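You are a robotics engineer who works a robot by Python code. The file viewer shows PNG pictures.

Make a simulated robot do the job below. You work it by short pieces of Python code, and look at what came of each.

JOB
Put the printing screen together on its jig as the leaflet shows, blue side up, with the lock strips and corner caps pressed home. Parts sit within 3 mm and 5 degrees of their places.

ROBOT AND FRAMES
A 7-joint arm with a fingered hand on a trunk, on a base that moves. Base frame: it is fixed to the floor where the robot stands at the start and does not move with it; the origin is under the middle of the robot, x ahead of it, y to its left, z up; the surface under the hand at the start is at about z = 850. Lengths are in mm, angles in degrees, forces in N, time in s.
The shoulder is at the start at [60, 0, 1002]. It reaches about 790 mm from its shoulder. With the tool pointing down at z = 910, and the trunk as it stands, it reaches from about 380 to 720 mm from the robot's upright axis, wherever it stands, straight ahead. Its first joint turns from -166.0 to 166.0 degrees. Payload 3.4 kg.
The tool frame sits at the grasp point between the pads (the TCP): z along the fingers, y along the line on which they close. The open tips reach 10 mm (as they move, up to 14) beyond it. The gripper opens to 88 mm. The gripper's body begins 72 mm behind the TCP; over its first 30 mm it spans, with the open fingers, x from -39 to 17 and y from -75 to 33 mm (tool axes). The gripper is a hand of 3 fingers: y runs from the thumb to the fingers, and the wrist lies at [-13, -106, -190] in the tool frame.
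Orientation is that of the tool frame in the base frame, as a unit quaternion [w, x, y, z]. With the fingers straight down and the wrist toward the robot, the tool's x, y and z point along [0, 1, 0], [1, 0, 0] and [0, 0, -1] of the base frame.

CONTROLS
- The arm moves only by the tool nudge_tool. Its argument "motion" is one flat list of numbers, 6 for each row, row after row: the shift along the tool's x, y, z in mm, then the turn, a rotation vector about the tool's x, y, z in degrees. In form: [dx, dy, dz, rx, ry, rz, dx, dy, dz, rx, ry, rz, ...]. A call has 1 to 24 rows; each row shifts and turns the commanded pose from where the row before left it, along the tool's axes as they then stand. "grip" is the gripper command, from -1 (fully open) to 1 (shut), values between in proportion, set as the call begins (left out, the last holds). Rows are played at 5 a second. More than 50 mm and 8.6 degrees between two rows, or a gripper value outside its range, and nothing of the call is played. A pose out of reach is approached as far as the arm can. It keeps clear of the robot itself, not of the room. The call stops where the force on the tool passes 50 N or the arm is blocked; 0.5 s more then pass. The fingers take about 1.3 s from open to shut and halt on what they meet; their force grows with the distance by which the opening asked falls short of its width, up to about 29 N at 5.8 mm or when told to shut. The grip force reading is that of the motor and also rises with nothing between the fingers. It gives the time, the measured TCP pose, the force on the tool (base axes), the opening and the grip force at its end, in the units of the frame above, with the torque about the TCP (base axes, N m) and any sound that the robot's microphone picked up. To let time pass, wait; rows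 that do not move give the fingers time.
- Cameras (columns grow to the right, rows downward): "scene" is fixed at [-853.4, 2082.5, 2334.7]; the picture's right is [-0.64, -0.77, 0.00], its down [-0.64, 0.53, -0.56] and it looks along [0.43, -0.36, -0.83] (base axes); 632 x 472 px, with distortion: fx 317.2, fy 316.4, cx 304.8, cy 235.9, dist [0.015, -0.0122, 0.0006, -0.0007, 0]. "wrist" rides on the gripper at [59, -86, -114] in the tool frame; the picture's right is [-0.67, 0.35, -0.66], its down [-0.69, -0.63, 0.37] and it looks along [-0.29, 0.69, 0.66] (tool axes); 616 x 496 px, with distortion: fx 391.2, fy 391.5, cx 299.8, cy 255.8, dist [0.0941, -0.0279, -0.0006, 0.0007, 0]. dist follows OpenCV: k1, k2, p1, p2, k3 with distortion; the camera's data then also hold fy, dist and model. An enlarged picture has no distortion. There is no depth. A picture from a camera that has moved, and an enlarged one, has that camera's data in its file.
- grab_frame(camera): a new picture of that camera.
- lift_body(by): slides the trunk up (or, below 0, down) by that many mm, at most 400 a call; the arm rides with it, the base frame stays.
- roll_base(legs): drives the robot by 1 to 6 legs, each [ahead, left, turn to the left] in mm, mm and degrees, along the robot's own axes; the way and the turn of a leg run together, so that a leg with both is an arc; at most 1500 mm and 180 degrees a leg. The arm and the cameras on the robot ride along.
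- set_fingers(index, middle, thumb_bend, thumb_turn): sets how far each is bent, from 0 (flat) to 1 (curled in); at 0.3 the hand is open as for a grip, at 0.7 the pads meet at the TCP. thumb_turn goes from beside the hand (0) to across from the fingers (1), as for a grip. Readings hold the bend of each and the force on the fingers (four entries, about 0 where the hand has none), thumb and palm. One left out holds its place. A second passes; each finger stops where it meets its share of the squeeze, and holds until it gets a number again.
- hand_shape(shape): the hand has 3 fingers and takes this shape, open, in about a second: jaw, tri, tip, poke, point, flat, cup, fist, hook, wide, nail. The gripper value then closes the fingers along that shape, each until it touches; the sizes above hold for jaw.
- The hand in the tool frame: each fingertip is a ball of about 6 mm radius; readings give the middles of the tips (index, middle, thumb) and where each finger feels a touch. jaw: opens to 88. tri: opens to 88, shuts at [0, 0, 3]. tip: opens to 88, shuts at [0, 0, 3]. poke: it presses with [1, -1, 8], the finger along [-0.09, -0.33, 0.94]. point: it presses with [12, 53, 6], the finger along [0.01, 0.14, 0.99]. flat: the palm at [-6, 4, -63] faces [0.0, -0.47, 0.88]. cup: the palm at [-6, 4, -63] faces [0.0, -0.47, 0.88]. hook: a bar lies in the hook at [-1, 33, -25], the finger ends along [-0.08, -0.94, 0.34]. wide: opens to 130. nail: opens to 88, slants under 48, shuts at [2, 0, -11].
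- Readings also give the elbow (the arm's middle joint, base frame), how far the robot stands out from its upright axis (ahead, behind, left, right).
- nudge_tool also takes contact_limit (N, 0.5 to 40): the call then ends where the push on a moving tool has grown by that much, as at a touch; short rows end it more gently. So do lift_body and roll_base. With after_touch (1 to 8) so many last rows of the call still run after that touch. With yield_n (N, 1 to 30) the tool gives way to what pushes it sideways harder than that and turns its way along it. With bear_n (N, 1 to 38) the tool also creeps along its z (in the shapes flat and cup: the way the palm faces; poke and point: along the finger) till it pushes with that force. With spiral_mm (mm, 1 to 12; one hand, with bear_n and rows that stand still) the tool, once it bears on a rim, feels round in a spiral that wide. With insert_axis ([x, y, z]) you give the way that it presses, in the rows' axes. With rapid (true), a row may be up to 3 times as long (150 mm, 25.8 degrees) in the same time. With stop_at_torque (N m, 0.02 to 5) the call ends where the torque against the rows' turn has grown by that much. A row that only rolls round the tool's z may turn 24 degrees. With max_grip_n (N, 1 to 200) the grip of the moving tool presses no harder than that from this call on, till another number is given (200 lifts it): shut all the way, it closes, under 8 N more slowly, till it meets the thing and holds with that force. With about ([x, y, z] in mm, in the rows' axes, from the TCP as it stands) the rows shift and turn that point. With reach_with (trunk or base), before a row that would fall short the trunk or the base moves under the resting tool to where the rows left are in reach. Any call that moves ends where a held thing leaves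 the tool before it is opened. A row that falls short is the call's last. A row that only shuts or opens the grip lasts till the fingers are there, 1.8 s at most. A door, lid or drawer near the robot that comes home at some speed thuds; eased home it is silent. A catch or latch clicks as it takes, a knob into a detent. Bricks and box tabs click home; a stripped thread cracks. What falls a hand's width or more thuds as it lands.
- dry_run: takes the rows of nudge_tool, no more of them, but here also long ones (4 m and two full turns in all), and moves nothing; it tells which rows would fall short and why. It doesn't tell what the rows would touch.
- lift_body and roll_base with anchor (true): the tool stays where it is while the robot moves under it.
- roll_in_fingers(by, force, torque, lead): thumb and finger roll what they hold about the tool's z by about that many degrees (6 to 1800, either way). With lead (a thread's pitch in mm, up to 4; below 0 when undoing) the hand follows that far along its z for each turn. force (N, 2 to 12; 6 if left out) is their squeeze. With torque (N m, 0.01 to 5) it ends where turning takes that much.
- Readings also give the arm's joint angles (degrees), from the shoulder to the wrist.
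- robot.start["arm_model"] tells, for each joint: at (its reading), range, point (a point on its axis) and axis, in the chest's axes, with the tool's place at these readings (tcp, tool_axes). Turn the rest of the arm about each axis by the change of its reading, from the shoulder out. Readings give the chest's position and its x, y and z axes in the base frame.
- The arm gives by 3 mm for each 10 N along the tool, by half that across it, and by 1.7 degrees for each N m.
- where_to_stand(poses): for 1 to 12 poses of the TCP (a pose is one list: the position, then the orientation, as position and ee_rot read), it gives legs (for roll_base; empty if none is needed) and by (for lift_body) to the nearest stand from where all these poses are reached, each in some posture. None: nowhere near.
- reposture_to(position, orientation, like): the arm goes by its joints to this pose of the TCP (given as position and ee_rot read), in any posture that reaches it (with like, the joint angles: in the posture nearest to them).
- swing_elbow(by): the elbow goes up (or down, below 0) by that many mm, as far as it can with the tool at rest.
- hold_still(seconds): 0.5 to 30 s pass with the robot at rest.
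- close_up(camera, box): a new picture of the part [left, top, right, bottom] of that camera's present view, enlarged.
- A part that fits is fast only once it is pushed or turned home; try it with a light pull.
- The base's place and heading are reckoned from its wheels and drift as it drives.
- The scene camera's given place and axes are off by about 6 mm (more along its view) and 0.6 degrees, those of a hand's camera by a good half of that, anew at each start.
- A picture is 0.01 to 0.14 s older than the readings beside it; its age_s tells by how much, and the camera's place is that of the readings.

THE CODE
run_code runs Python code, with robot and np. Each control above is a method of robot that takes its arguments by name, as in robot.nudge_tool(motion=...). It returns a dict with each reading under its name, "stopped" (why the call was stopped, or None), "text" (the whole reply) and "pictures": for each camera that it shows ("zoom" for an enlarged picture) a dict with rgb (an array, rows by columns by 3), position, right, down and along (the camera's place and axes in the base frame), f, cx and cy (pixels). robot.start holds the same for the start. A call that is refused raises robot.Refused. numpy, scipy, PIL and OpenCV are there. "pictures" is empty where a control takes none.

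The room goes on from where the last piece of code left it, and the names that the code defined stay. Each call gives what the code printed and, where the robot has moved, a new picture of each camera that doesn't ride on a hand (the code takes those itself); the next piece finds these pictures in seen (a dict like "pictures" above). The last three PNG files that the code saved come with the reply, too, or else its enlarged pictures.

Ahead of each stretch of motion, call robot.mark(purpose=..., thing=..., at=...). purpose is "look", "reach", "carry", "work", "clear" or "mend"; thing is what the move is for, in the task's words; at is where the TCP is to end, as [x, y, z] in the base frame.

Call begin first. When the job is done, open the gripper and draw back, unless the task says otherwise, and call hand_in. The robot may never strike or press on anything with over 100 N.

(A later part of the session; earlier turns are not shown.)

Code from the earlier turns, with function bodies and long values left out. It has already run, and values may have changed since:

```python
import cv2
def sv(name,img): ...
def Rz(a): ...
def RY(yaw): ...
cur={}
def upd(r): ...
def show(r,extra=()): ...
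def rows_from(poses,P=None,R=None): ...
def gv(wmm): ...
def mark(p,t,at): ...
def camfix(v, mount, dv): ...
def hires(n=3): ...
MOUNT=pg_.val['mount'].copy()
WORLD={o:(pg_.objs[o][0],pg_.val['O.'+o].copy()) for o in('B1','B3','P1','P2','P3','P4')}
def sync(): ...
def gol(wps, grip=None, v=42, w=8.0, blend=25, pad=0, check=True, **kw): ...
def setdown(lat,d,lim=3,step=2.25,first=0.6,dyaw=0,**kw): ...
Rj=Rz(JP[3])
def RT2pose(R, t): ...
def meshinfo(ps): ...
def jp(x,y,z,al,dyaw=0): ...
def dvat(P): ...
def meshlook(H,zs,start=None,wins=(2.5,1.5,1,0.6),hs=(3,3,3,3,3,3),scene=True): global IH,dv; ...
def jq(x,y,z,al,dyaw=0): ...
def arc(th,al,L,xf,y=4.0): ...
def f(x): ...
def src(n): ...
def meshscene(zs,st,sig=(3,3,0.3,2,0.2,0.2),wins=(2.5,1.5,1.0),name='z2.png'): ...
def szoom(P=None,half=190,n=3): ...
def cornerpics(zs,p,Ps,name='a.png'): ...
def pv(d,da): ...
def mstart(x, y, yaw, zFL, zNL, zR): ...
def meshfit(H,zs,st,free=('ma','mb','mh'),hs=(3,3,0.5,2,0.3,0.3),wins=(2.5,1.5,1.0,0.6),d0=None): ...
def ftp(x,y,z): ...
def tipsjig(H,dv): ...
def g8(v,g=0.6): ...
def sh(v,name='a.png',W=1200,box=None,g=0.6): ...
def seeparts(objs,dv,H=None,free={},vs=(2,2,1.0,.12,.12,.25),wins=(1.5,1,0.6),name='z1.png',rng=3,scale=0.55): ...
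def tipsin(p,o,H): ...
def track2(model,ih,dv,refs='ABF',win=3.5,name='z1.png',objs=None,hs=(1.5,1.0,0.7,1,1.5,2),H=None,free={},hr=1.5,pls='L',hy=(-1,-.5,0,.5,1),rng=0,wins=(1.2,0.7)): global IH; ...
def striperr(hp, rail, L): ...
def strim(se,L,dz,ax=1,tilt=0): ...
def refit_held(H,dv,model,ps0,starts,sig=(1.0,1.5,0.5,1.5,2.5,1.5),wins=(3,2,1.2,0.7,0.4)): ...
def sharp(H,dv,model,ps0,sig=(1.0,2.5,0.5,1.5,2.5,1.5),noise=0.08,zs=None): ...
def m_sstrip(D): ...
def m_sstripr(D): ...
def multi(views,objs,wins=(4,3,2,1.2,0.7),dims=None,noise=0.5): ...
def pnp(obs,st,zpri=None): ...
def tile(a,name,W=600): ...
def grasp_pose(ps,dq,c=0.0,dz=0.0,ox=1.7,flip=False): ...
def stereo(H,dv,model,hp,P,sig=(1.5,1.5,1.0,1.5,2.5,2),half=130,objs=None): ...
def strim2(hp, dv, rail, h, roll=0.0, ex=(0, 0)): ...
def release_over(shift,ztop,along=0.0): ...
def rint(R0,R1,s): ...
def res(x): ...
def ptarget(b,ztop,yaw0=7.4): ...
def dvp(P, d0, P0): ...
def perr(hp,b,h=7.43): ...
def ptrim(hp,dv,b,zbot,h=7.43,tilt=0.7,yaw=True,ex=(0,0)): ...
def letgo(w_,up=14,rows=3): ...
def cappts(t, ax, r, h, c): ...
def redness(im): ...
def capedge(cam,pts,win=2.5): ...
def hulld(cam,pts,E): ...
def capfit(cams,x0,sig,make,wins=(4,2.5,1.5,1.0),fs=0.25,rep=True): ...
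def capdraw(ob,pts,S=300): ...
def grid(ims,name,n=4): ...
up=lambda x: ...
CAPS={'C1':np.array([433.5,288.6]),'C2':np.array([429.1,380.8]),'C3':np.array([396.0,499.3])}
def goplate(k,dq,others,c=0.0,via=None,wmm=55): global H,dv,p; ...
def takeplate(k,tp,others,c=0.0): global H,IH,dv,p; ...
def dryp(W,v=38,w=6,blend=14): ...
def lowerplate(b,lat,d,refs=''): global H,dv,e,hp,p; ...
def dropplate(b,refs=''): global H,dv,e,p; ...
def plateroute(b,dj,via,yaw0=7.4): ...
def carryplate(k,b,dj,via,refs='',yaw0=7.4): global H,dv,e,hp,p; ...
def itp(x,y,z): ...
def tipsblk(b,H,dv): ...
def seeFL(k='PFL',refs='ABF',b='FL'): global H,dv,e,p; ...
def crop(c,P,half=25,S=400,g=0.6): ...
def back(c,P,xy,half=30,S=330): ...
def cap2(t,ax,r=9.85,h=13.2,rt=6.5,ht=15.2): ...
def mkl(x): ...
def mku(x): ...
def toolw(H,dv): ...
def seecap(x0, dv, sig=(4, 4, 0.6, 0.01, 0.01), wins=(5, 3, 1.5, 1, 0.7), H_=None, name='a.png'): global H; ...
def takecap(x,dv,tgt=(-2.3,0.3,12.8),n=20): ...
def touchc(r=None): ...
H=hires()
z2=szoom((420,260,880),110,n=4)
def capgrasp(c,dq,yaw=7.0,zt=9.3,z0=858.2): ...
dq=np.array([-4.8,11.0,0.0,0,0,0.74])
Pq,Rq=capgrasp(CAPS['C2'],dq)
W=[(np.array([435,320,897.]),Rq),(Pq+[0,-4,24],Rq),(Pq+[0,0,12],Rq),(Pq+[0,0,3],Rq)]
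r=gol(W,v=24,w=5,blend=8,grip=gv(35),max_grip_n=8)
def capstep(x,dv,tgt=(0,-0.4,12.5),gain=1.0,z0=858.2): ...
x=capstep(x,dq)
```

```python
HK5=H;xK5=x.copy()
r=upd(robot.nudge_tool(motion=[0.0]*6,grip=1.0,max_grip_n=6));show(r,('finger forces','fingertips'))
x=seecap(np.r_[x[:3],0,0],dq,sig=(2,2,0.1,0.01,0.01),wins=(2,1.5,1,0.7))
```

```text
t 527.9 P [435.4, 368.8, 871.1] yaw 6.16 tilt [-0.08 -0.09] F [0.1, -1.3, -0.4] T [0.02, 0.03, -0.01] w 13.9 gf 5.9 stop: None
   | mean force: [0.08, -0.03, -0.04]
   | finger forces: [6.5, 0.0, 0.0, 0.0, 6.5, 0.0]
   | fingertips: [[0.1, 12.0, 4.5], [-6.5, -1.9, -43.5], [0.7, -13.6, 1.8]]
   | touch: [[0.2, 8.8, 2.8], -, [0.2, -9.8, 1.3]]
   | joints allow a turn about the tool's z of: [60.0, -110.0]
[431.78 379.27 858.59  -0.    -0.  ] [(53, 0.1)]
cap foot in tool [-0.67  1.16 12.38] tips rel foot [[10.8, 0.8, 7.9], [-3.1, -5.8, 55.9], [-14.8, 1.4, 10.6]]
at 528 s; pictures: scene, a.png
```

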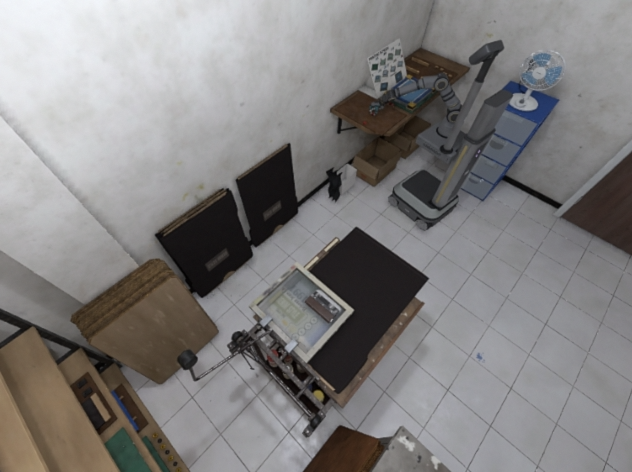

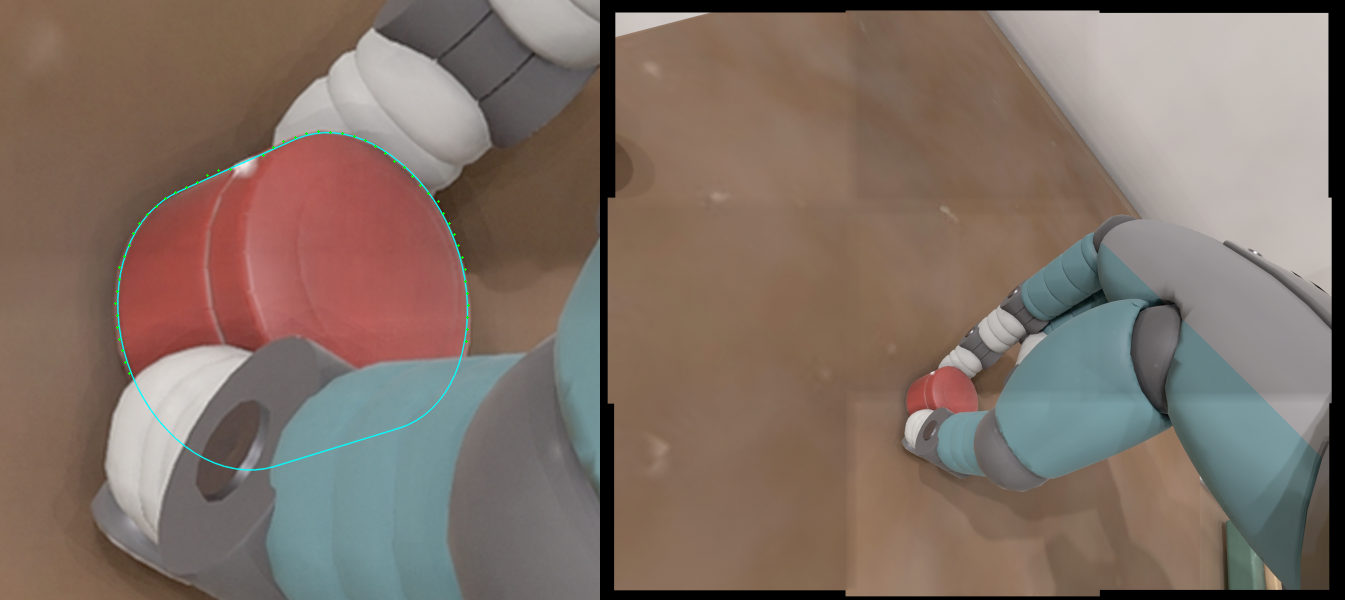

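```python
HK6=H;xK6=x.copy()
R,t=toolw(H,dq);fK=(x[:3]-t)@R
mark('carry','corner cap',[300,95,927])
Pc,Rc=sync();r=upd(robot.nudge_tool(motion=rows_from([(Pc+[0,0,6],Rc),(Pc+[-3,-5,18],Rc)],Pc,Rc)));show(r,('finger forces','fingertips'))
H=hires();R,t=toolw(H,dq)
x=seecap(np.r_[t+R@fK,0,0],dq,sig=(1.5,1.5,0.1,4,4),wins=(2,1.5,1,0.7),H_=H)
```

```text
t 528.8 P [432.5, 363.9, 888.6] yaw 6.16 tilt [ 0.09 -0.08] F [-0.6, -1.2, 0.0] T [0.01, -0.03, 0.05] w 14.0 gf 6.0 stop: None
   | finger forces: [6.6, 0.0, 0.1, 0.1, 6.3, 0.1]
   | fingertips: [[0.1, 12.0, 4.5], [-6.9, -3.1, -49.4], [0.7, -13.6, 1.8]]
   | touch: [[-0.3, 8.9, 3.0], -, [0.2, -10.1, 0.9]]
   | joints allow a turn about the tool's z of: [70.0, -110.0]
[428.71 374.39 876.1   -1.07  -0.25] [(54, 0.04)]
cap foot in tool [-0.78  1.23 12.38] tips rel foot [[10.8, 0.9, 7.9], [-4.4, -6.2, 61.8], [-14.8, 1.5, 10.6]]
at 529 s; pictures: scene, a.png
```

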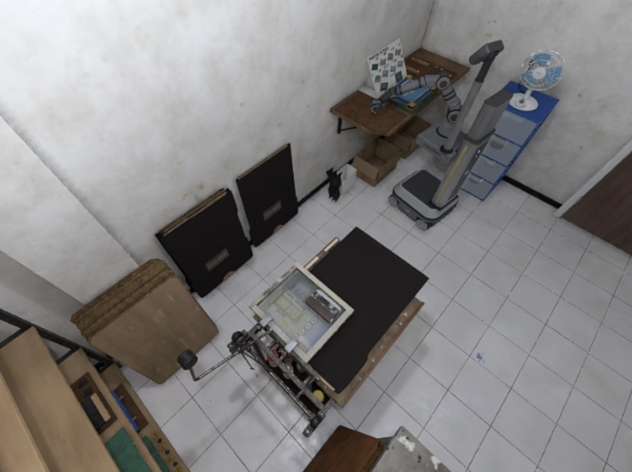

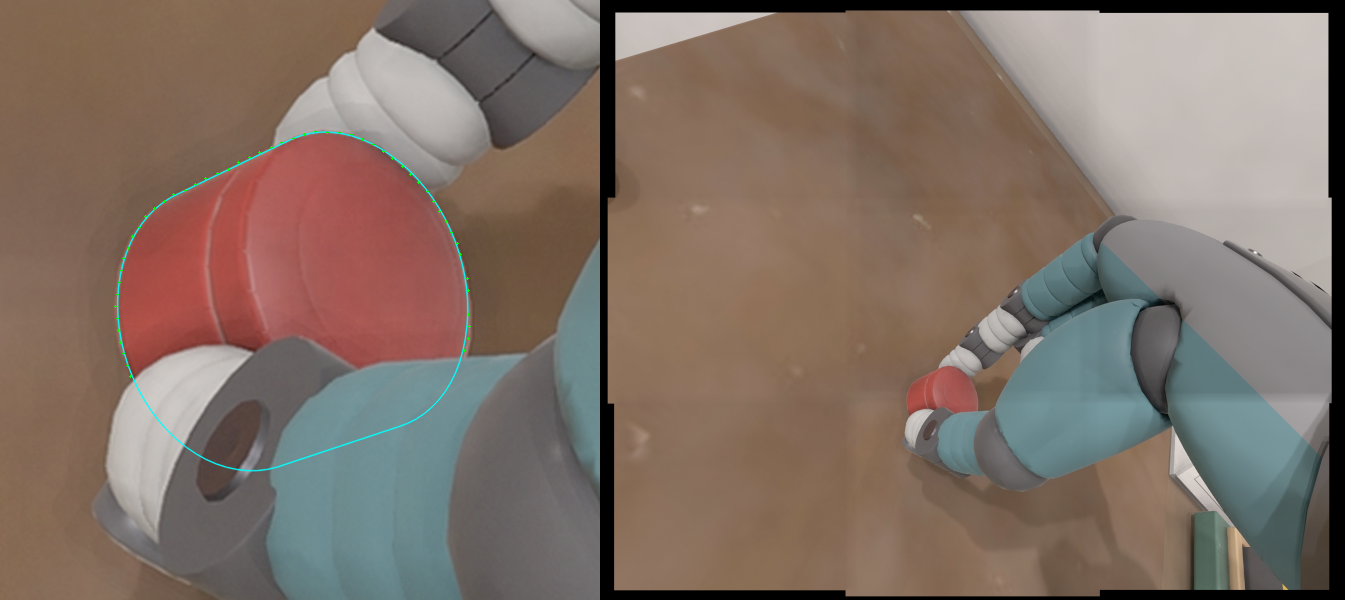

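```python
fK=np.array([-0.78,1.23,12.38])
dn=np.array([1.0,11.0,0,0,0,0.71]);Rk=RY(6.3)
Pn=np.r_[WORLD['NR'][1][:2],915.0]-Rz(dn[5])@Rk@fK-dn[:3];print(Pn)
mark('carry','corner cap',Pn)
W=[(np.array([420,300,918.]),Rk),(np.array([400,200,934.]),Rk),(np.array([386,118,936.]),Rk)]
print(dryp(W+[(Pn+[3,18,10],Rk),(Pn,Rk)]))
r=gol(W,v=38,w=5,blend=14);print(r['fingertips'],r['finger forces'])
H=hires();HG1=H
p,_=track2(None,None,np.array([-2,11.2,0.2,0,0,0.68]),H=H,refs='ABF',rng=0);dvG1=p.val['V.v'].copy()
c=camfix(H,MOUNT,dvG1);sv('a.png',crop(c,(425,183,858),45,900))
```

```text
[ 332.79 -202.68  927.38]
('every row is in reach', 17)
t 531.2 P [389.2, 117.6, 937.3] yaw 6.16 tilt [ 0.09 -0.08] F [0.1, 0.5, 0.0] T [-0.01, 0.02, 0.01] w 14.0 gf 5.9 stop: None
   | touch: [[-0.4, 8.7, 2.2], -, [-0.3, -9.6, 0.8]]
   | joints allow a turn about the tool's z of: [0.0, 0.0]
   aim [386. 118. 936.] rows 9 joints [-9.2, -5.1, 1.0, 121.1, -2.8, 27.1, 4.4]
[[0.1, 12.0, 4.5], [-7.1, -2.5, -49.0], [0.7, -13.6, 1.8]] [6.5, 0.0, 0.1, 0.0, 6.4, 0.1]
A-v/L:119,0.03 B-v/L:22,0.03 F-v/L:49,0.02
V.v [-2.09 10.38 -0.01  0.02 -0.01  0.74] +- [0.12 0.08 0.19 0.02 0.04 0.02]
v/J:84,0.07 v/FR:10,0.32 v/FL:54,0.28 v/RL:115,0.19 v/M:70,0.11 v/QF:22,0.06 v/QR:17,0.11 v/QL:62,0.24 v/PFR:39,0.15 v/PFL:108,0.11
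at 531 s; pictures: scene, z1.png, a.png
```

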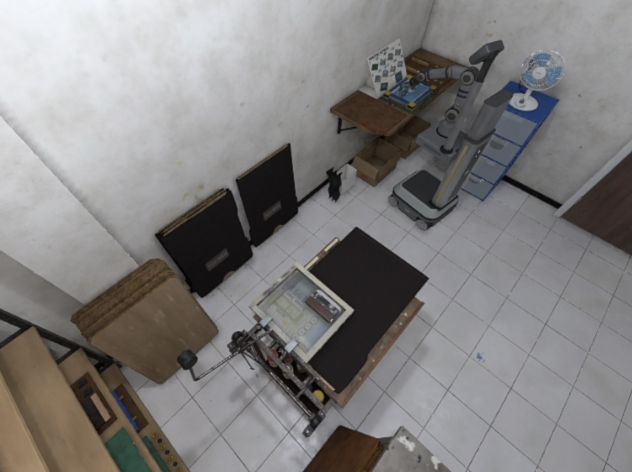

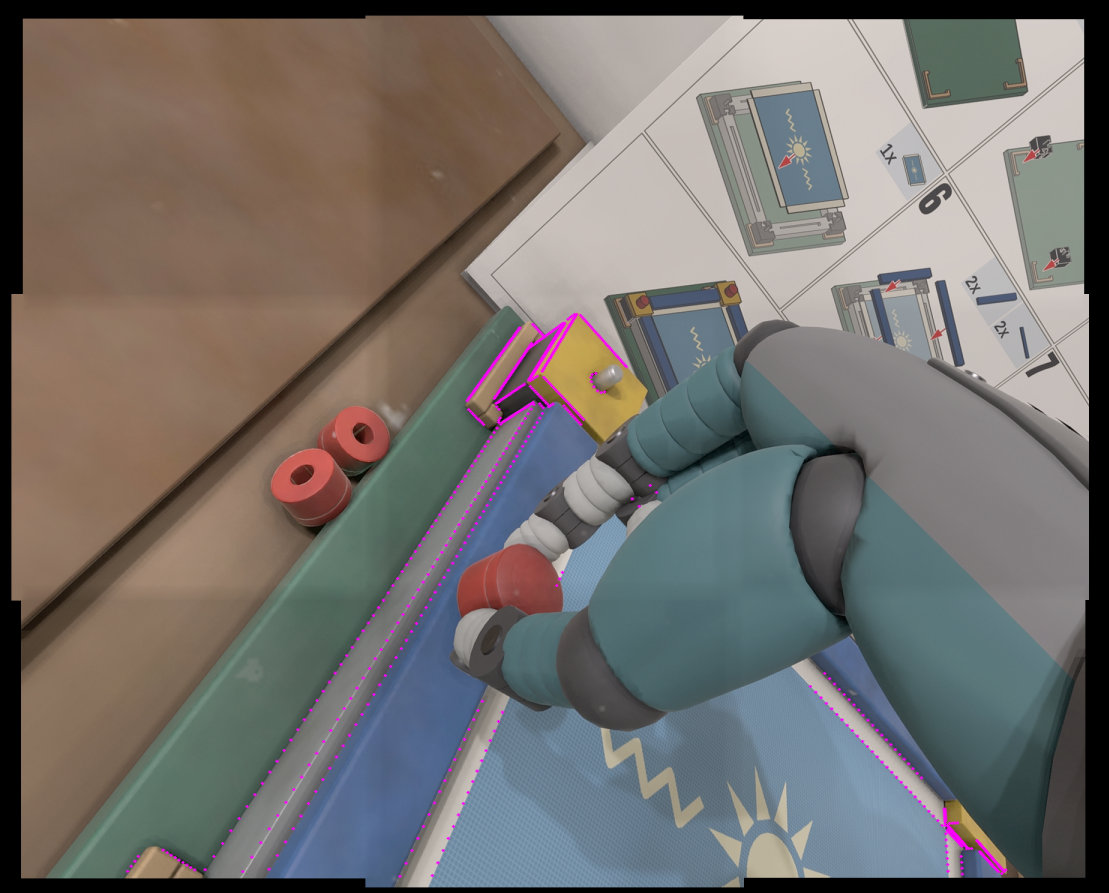

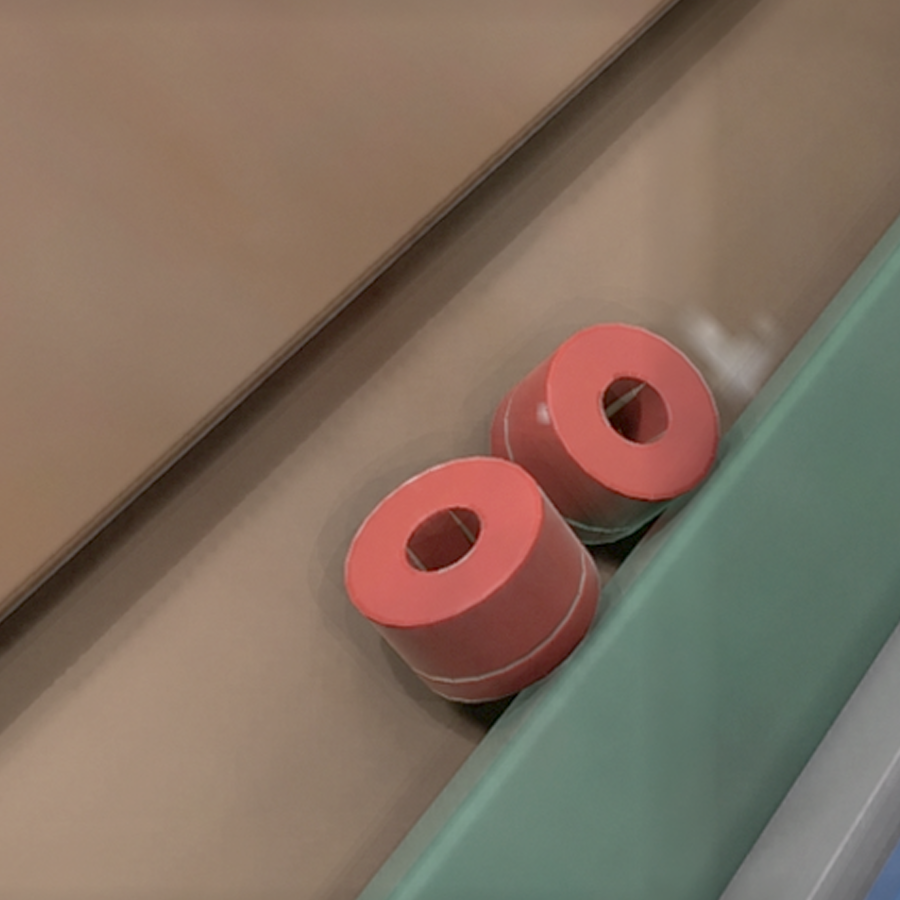

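```python
def seeheld(b,dv,refs,fK,tilt=(0,0),zs=0.1):
    global H,p
    H=hires()
    p,_=track2(None,None,np.array(dv,float),H=H,refs=refs,rng=0);dv=p.val['V.v'].copy()
    R,t=toolw(H,dv)
    x=seecap(np.r_[t+R@fK,tilt],dv,sig=(1.0,1.0,zs,4,4),wins=(2,1.5,1,0.7),H_=H)
    e=Rj.T@(x[:3]-np.r_[WORLD[b][1][:2],0]);print('foot off pin (jig)',e.round(2),'tilt',x[3:].round(1))
    return dv,x,e
W=[(np.array([352,-90,938.]),Rk),(Pn+[3,18,10],Rk),(Pn,Rk)]
r=gol(W,v=38,w=5,blend=14);print(r['fingertips'],r['finger forces'])
dv,x,e=seeheld('NR',dn,'ABN',fK)
```

```text
t 534.1 P [331.1, -203.6, 925.8] yaw 6.16 tilt [0. 0.] F [-1.1, -0.3, 0.3] T [0.0, 0.0, -0.04] w 14.0 gf 6.1 stop: None
   | touch: [[1.2, 8.8, 3.0], -, [-0.2, -10.7, 1.7]]
   | joints allow a turn about the tool's z of: [30.0, -100.0]
   aim [ 332.79 -202.68  927.38] rows 10 joints [9.7, 11.4, -40.6, 107.4, 49.8, 52.4, -83.9]
[[1.8, 12.0, 3.3], [-7.1, -2.5, -49.0], [1.0, -14.7, 2.0]] [6.5, 0.0, 0.1, 0.0, 6.6, 0.0]
A-v/L:36,0.08 B-v/L:4,0.10
V.v [ 0.99 10.32 -0.2   0.14 -0.09  0.73] +- [0.09 0.07 0.19 0.05 0.03 0.02]
v/J:100,0.08 v/NR:54,0.10 v/FR:28,0.27 v/RF:14,0.13 v/RN:59,0.07 v/M:138,0.06 v/QF:59,0.06 v/QN:59,0.06 v/QR:99,0.13 v/PFR:158,0.13 v/PNR:139,0.03
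[ 333.36 -193.71  913.26   -0.9    -0.32] [(41, 0.05)]
cap foot in tool [-0.59  1.07 12.38] tips rel foot [[10.9, 2.4, 9.1], [-3.6, -6.7, 61.4], [-15.8, 1.6, 10.4]]
foot off pin (jig) [ -1.91  -1.17 913.26] tilt [-0.9 -0.3]
at 534 s; pictures: scene, z1.png, a.png
```

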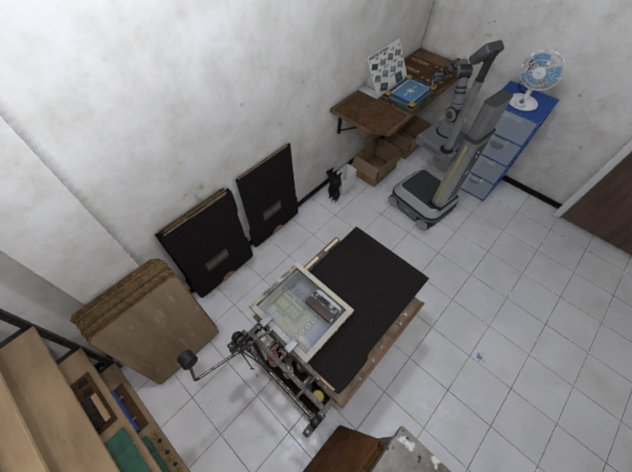

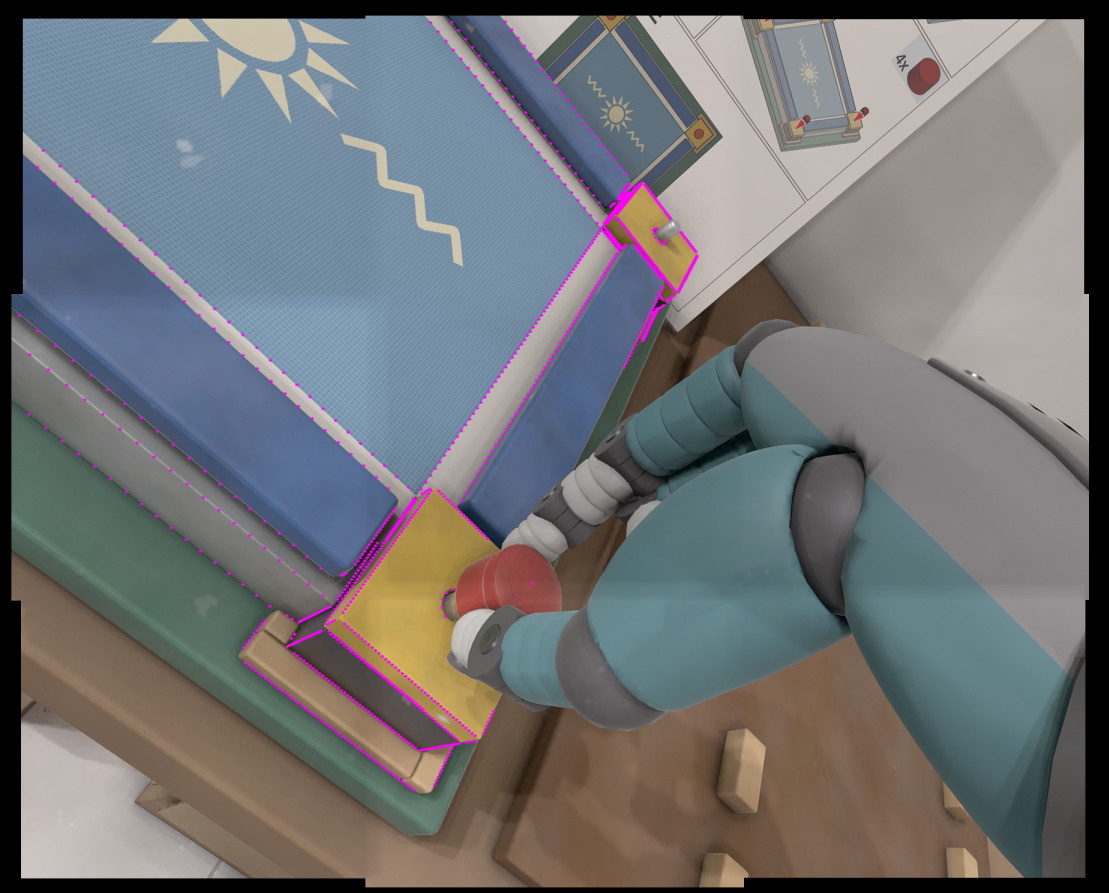

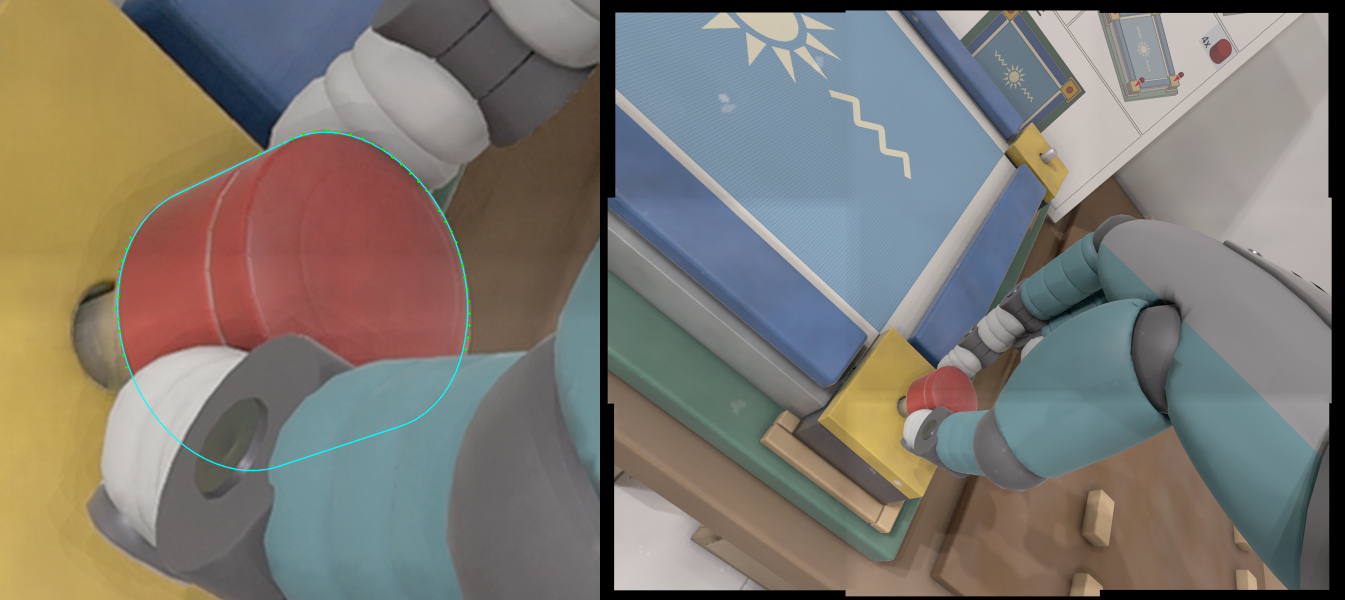

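```python
def trimcap(b,e,zfoot,refs,gain=1.0):
    global dv,x,fK
    R,t=toolw(H,dv);fK=(x[:3]-t)@R
    d=Rj@np.array([-e[0]*gain,-e[1]*gain,zfoot-e[2]]);v=cur['R'].T@d
    r=upd(robot.nudge_tool(motion=[float(q) for q in v]+[0,0,0]));show(r)
    dv,x,e=seeheld(b,dv,refs,fK,tilt=x[3:]);return e
e=trimcap('NR',e,911.8,'ABN')
```

```text
t 534.7 P [333.8, -201.2, 924.2] yaw 6.16 tilt [-0.08 -0.09] F [-0.6, -0.9, -0.5] T [0.02, 0.03, 0.01] w 14.0 gf 6.0 stop: None
   | touch: [[1.6, 9.5, 3.2], -, [-0.1, -9.7, 2.3]]
   | joints allow a turn about the tool's z of: [30.0, -100.0]
A-v/L:36,0.08 B-v/L:4,0.11
V.v [ 0.83  9.96 -0.71  0.17 -0.04  0.75] +- [0.09 0.07 0.18 0.05 0.03 0.02]
v/J:99,0.10 v/NR:51,0.10 v/FR:27,0.24 v/RF:15,0.16 v/RN:59,0.07 v/M:138,0.07 v/QF:59,0.04 v/QN:59,0.06 v/QR:96,0.11 v/PFR:158,0.12 v/PNR:135,0.03
[ 335.82 -191.53  911.04   -1.03   -0.32] [(33, 0.04)]
cap foot in tool [-0.61  1.07 12.37] tips rel foot [[10.9, 2.4, 9.1], [-3.6, -6.7, 61.4], [-15.8, 1.6, 10.4]]
foot off pin (jig) [  0.8    0.67 911.04] tilt [-1.  -0.3]
at 535 s; pictures: scene, z1.png, a.png
```

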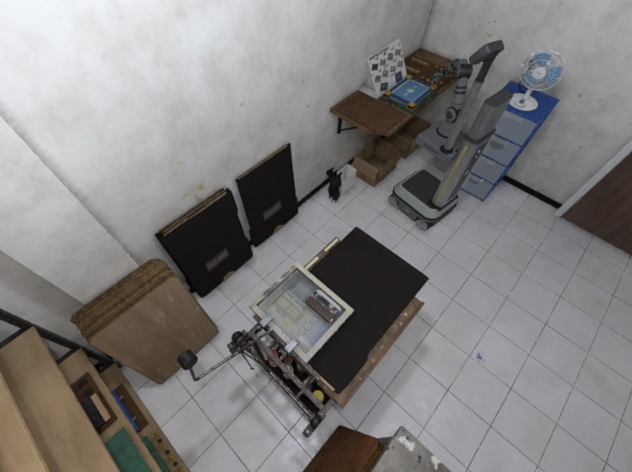

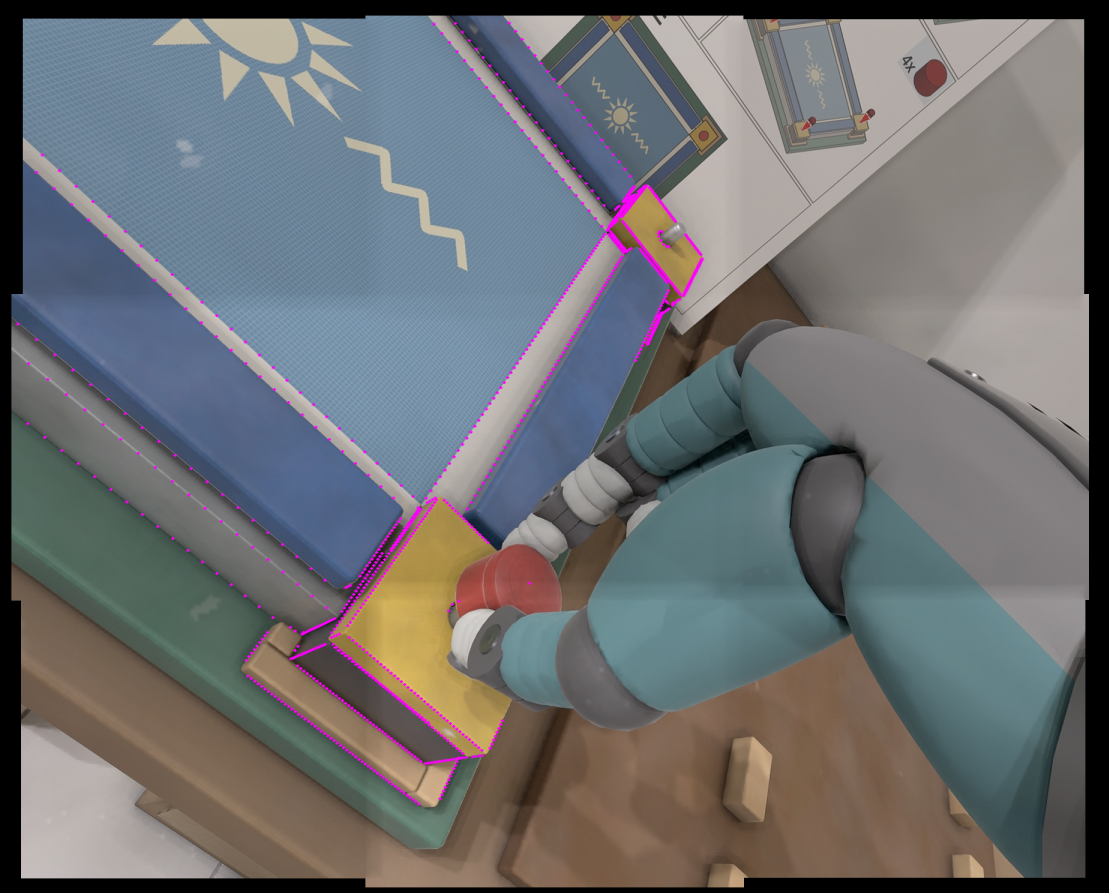

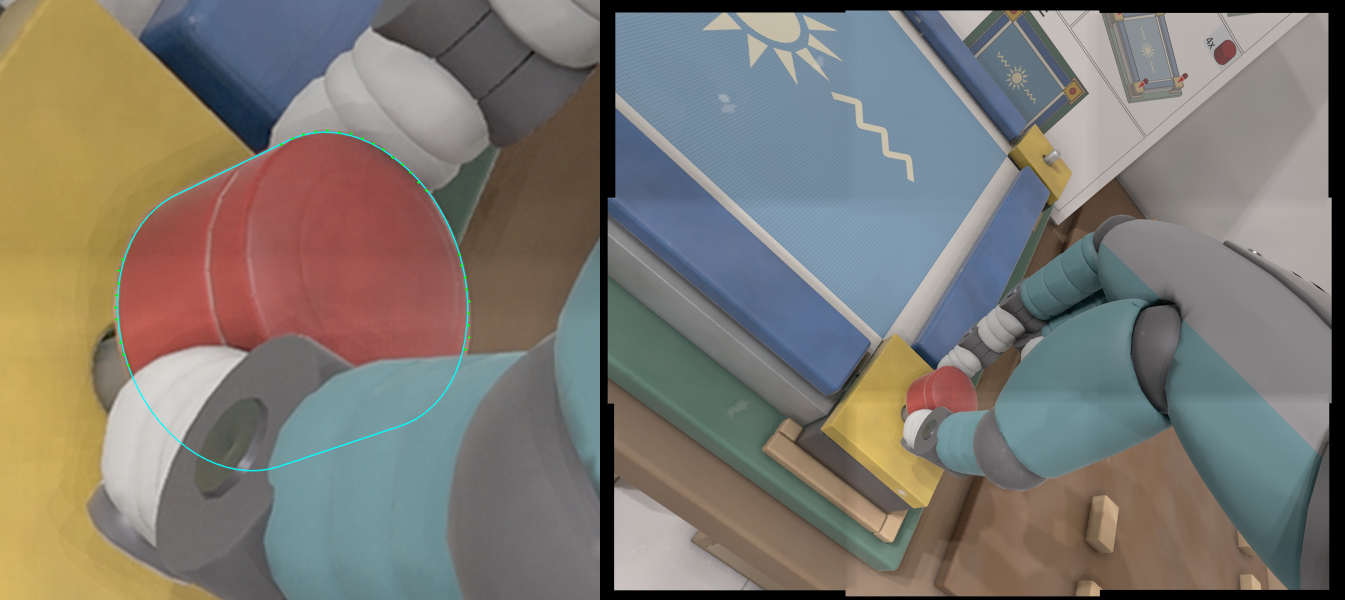

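```python
R,t=toolw(H,dv);fK=(x[:3]-t)@R
r=setdown(tuple((Rj@[-0.45,-0.5,0])[:2]),10.5,lim=2.5,step=1.5,first=0.4);print(r['finger forces'])
dv,x,e=seeheld('NR',dv,'ABN',fK,tilt=x[3:])
```

```text
t 536.7 P [333.8, -200.2, 917.0] yaw 6.16 tilt [-0.08 -0.09] F [0.0, -0.2, -0.5] T [-0.01, -0.05, -0.05] w 14.0 gf 6.5 stop: None
   | touch: [[1.2, 9.1, 3.4], -, [1.3, -9.7, 0.1]]
   | joints allow a turn about the tool's z of: [30.0, -100.0]
[6.7, 0.1, 0.0, 0.0, 5.8, 0.0]
A-v/L:32,0.08 B-v/L:4,0.09
V.v [ 1.03  9.07 -0.53  0.18 -0.08  0.75] +- [0.09 0.07 0.18 0.05 0.03 0.02]
v/J:99,0.08 v/NR:51,0.10 v/FR:27,0.28 v/RF:15,0.24 v/RN:59,0.07 v/M:138,0.06 v/QF:55,0.03 v/QN:59,0.07 v/QR:98,0.10 v/PFR:156,0.12 v/PNR:131,0.04
[ 336.36 -193.02  903.94   -7.74    0.71] [(30, 0.04)]
cap foot in tool [-1.88  1.38 12.36] tips rel foot [[10.6, 3.6, 9.1], [-4.0, -5.4, 61.3], [-16.1, 2.8, 10.3]]
foot off pin (jig) [  1.15  -0.87 903.94] tilt [-7.7  0.7]
at 537 s; pictures: scene, z1.png, a.png
```

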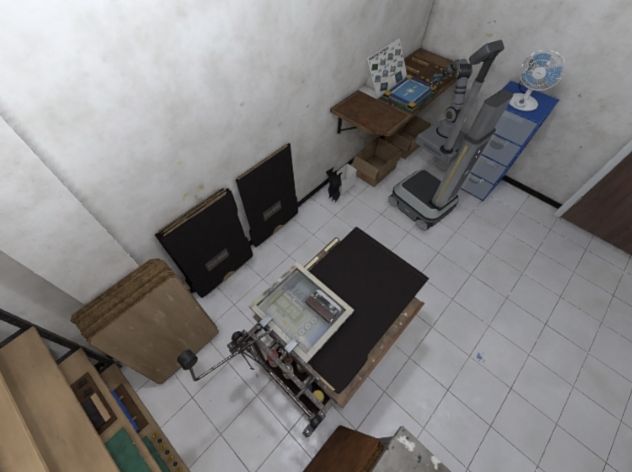

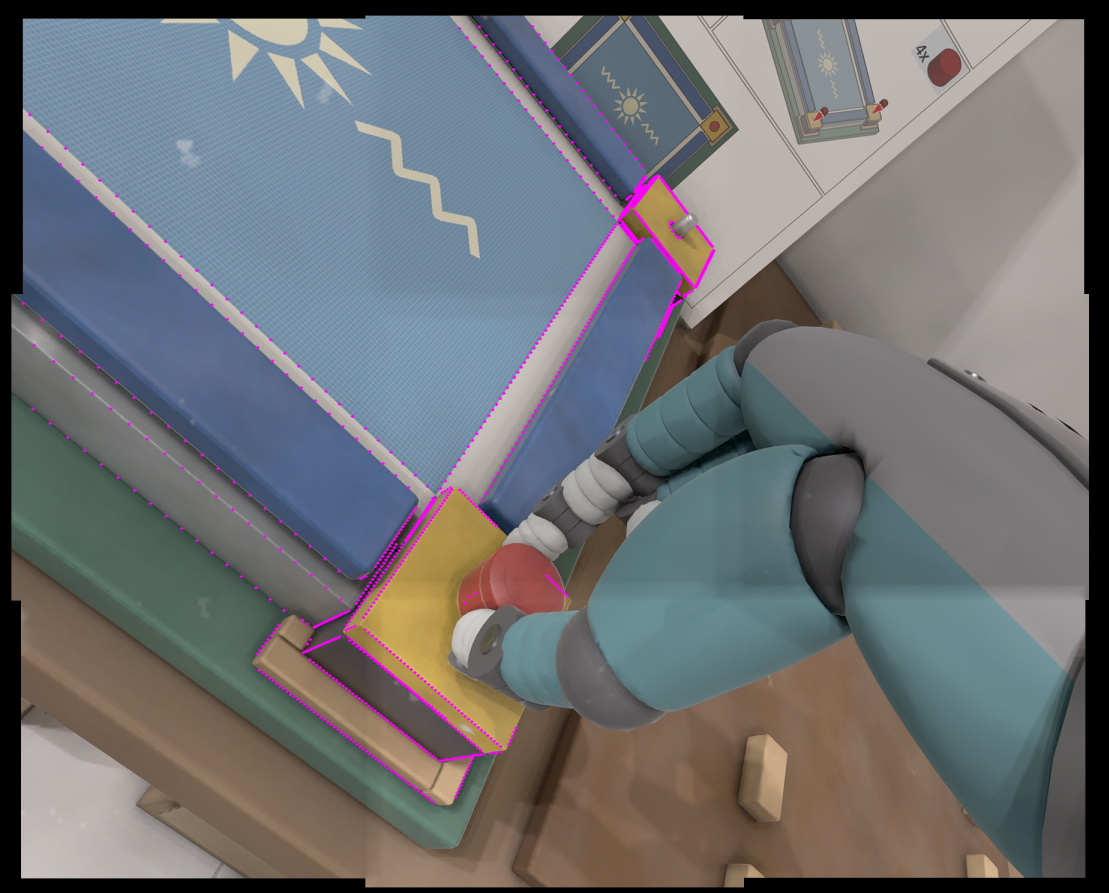

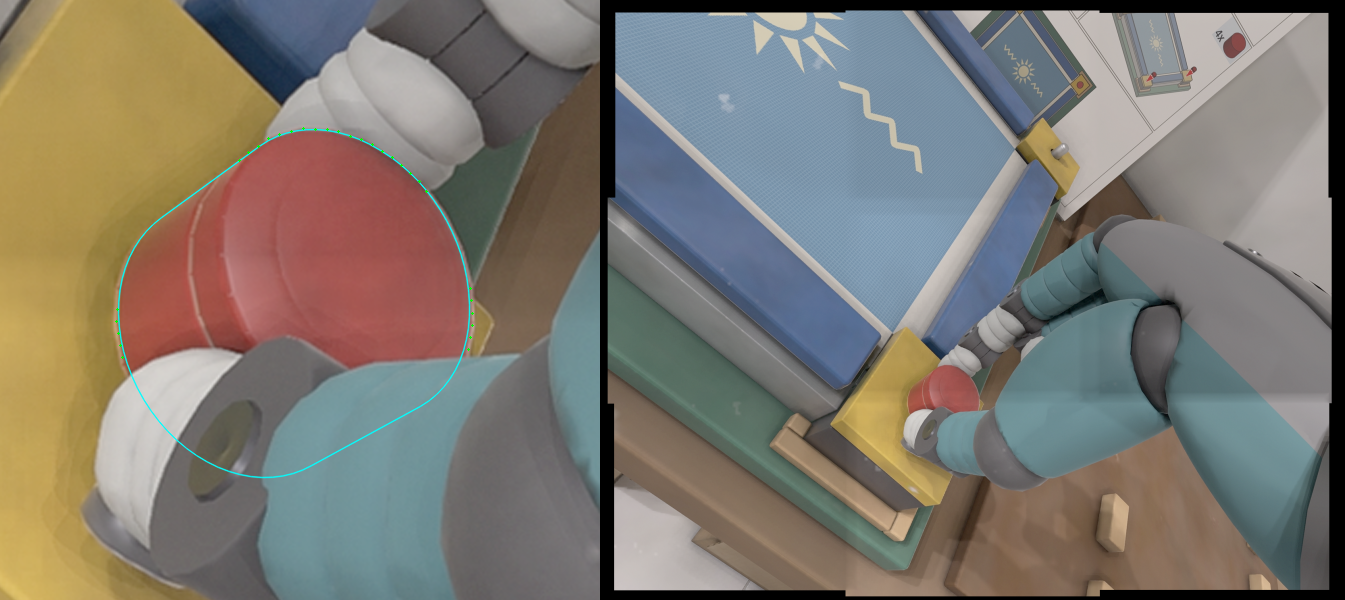

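```python
R,t=toolw(H,dv);fK=(x[:3]-t)@R
r=setdown(tuple((Rj@[-0.6,-1.0,0])[:2]),5.0,lim=3.5,step=1.2,first=0.4);print(r['finger forces'])
dv,x,e=seeheld('NR',dv,'ABN',fK,tilt=x[3:]*0.5)
```

```text
t 537.9 P [333.9, -203.1, 911.6] yaw 6.16 tilt [0. 0.] F [-0.8, 0.4, 1.4] T [-0.04, 0.03, 0.01] w 14.1 gf 6.1 stop: None
   | touch: [[1.5, 8.8, 3.4], -, [-1.0, -9.8, 2.4]]
   | joints allow a turn about the tool's z of: [30.0, -110.0]
[6.3, 0.1, 0.1, 0.0, 6.6, 0.0]
A-v/L:28,0.06 B-v/L:4,0.10
V.v [ 1.58 10.8  -0.08  0.2  -0.09  0.79] +- [0.1  0.06 0.17 0.05 0.03 0.02]
v/J:99,0.07 v/NR:51,0.10 v/FR:26,0.22 v/RF:16,0.31 v/RN:59,0.09 v/M:136,0.06 v/QF:53,0.04 v/QN:58,0.06 v/QR:99,0.11 v/PFR:153,0.12 v/PNR:135,0.03
[ 337.07 -193.22  899.39   -2.83   -0.7 ] [(26, 0.04)]
cap foot in tool [-1.06  1.34 12.36] tips rel foot [[10.6, 2.8, 9.1], [-4.0, -6.3, 61.3], [-16.1, 2.0, 10.3]]
foot off pin (jig) [  1.83  -1.17 899.39] tilt [-2.8 -0.7]
at 538 s; pictures: scene, z1.png, a.png
```

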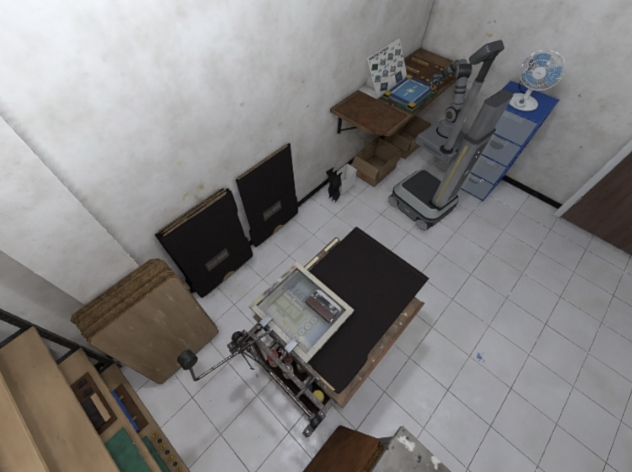

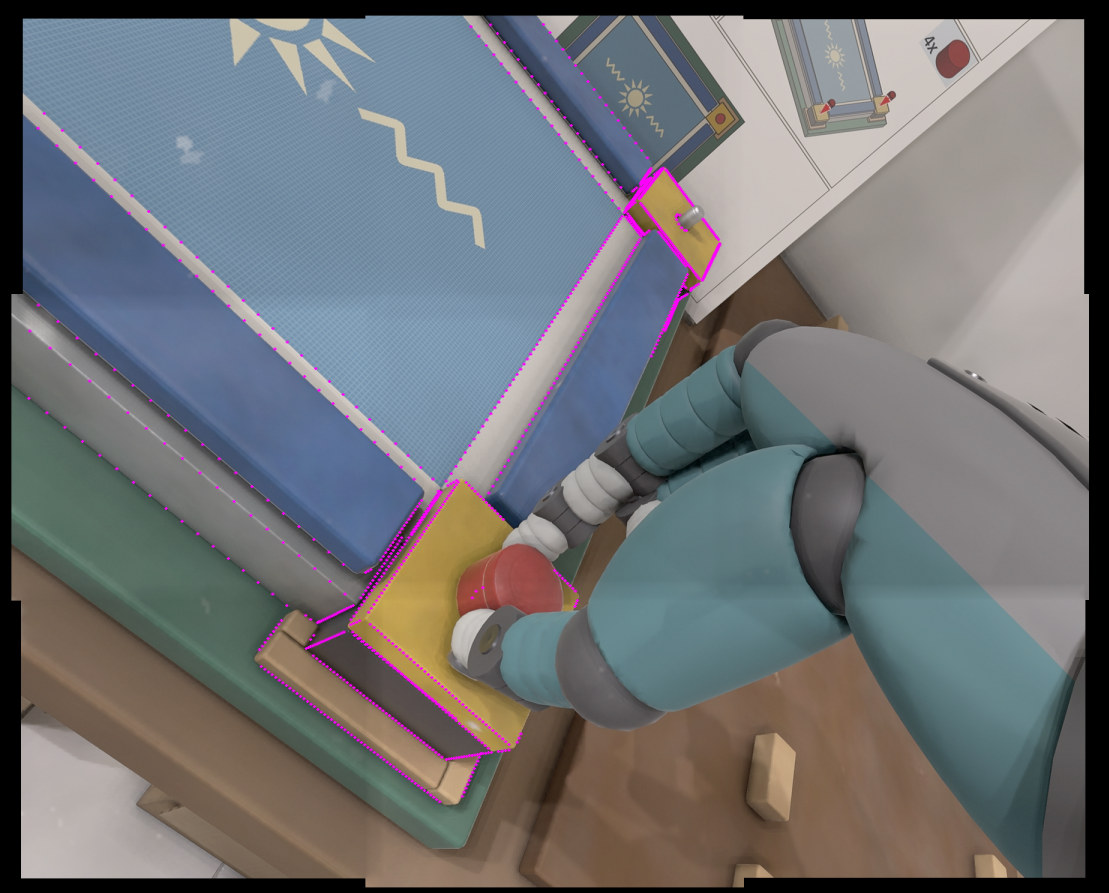

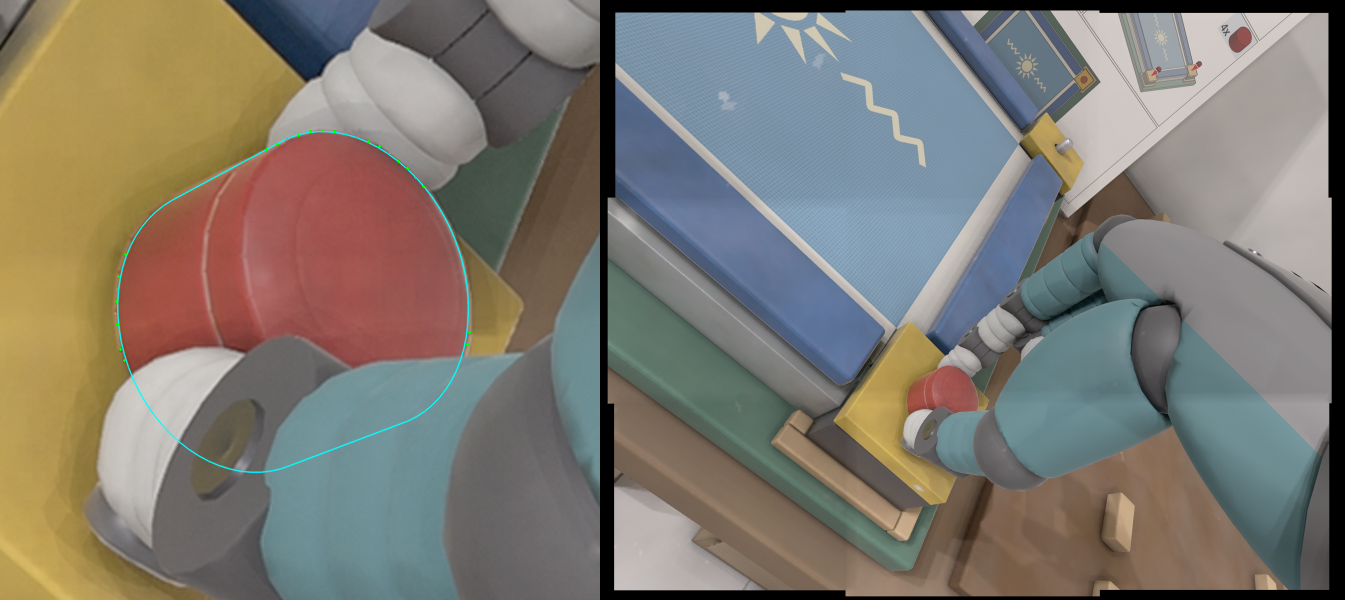

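```python
HK7=H;dvK7=dv.copy()
def seeon(b,dv,refs,z0=901.5,zs=2.0):
    global H,p
    H=hires()
    p,_=track2(None,None,np.array(dv,float),H=H,refs=refs,rng=0,free={'P'+b:(0.7,0.7,0.2,3,0.2,0.2)},wins=(2,1.2,0.7));dv=p.val['V.v'].copy()
    perr(p.val['O.P'+b],b)
    x=seecap(np.r_[WORLD[b][1][:2],z0,0,0],dv,sig=(0.3,0.3,zs,3,3),wins=(3,2,1.5,1,0.7),H_=H)
    e=Rj.T@(x[:3]-np.r_[WORLD[b][1][:2],0]);print('foot off pin (jig)',e.round(2),'tilt',x[3:].round(1))
    return dv,x,e
mark('work','corner cap',cur['P']+[0,0,14])
r=letgo(27,up=19);print(r['fingertips'])
dv,x,e=seeon('NR',dv,'ABN')
```

```text
t 540.3 P [334.1, -200.2, 929.0] yaw 6.16 tilt [0. 0.] F [-0.1, 0.1, -0.2] T [0.02, -0.01, -0.02] w 27.1 gf 0.0 stop: None
   | joints allow a turn about the tool's z of: [30.0, -100.0]
[[0.0, 18.9, 2.1], [-7.3, -3.3, -39.4], [-0.5, -19.6, 2.9]]
A-v/L:38,0.07 B-v/L:4,0.09 N-v/L:1,0.08
V.v [ 1.02  9.36  0.17  0.2  -0.13  0.74] +- [0.09 0.08 0.18 0.05 0.04 0.02]
O.PNR [ 335.4  -191.97  899.88    5.95    0.01   -0.05] +- [0.13 0.1  0.18 0.23 0.19 0.18]
v/J:99,0.10 v/NR:61,0.08 v/FR:28,0.27 v/RF:15,0.10 v/RN:60,0.08 v/RR:1,0.06 v/M:139,0.06 v/QF:61,0.06 v/QN:58,0.07 v/QR:98,0.12 v/PFR:157,0.10 v/PNR:147,0.03
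bottom centre off pin (jig) [0.34 0.29] bottom z 892.5 yaw -1.38 tilt [ 0. -0.]
[ 335.12 -192.36  901.44    0.53    0.63] [(44, 0.04)]
cap foot in tool [-1.42 -0.   27.71] tips rel foot [[18.9, 1.3, 25.6], [-3.4, -6.1, 67.1], [-19.6, 0.8, 24.8]]
foot off pin (jig) [  0.    -0.06 901.44] tilt [0.5 0.6]
at 540 s; pictures: scene, z1.png, a.png
```

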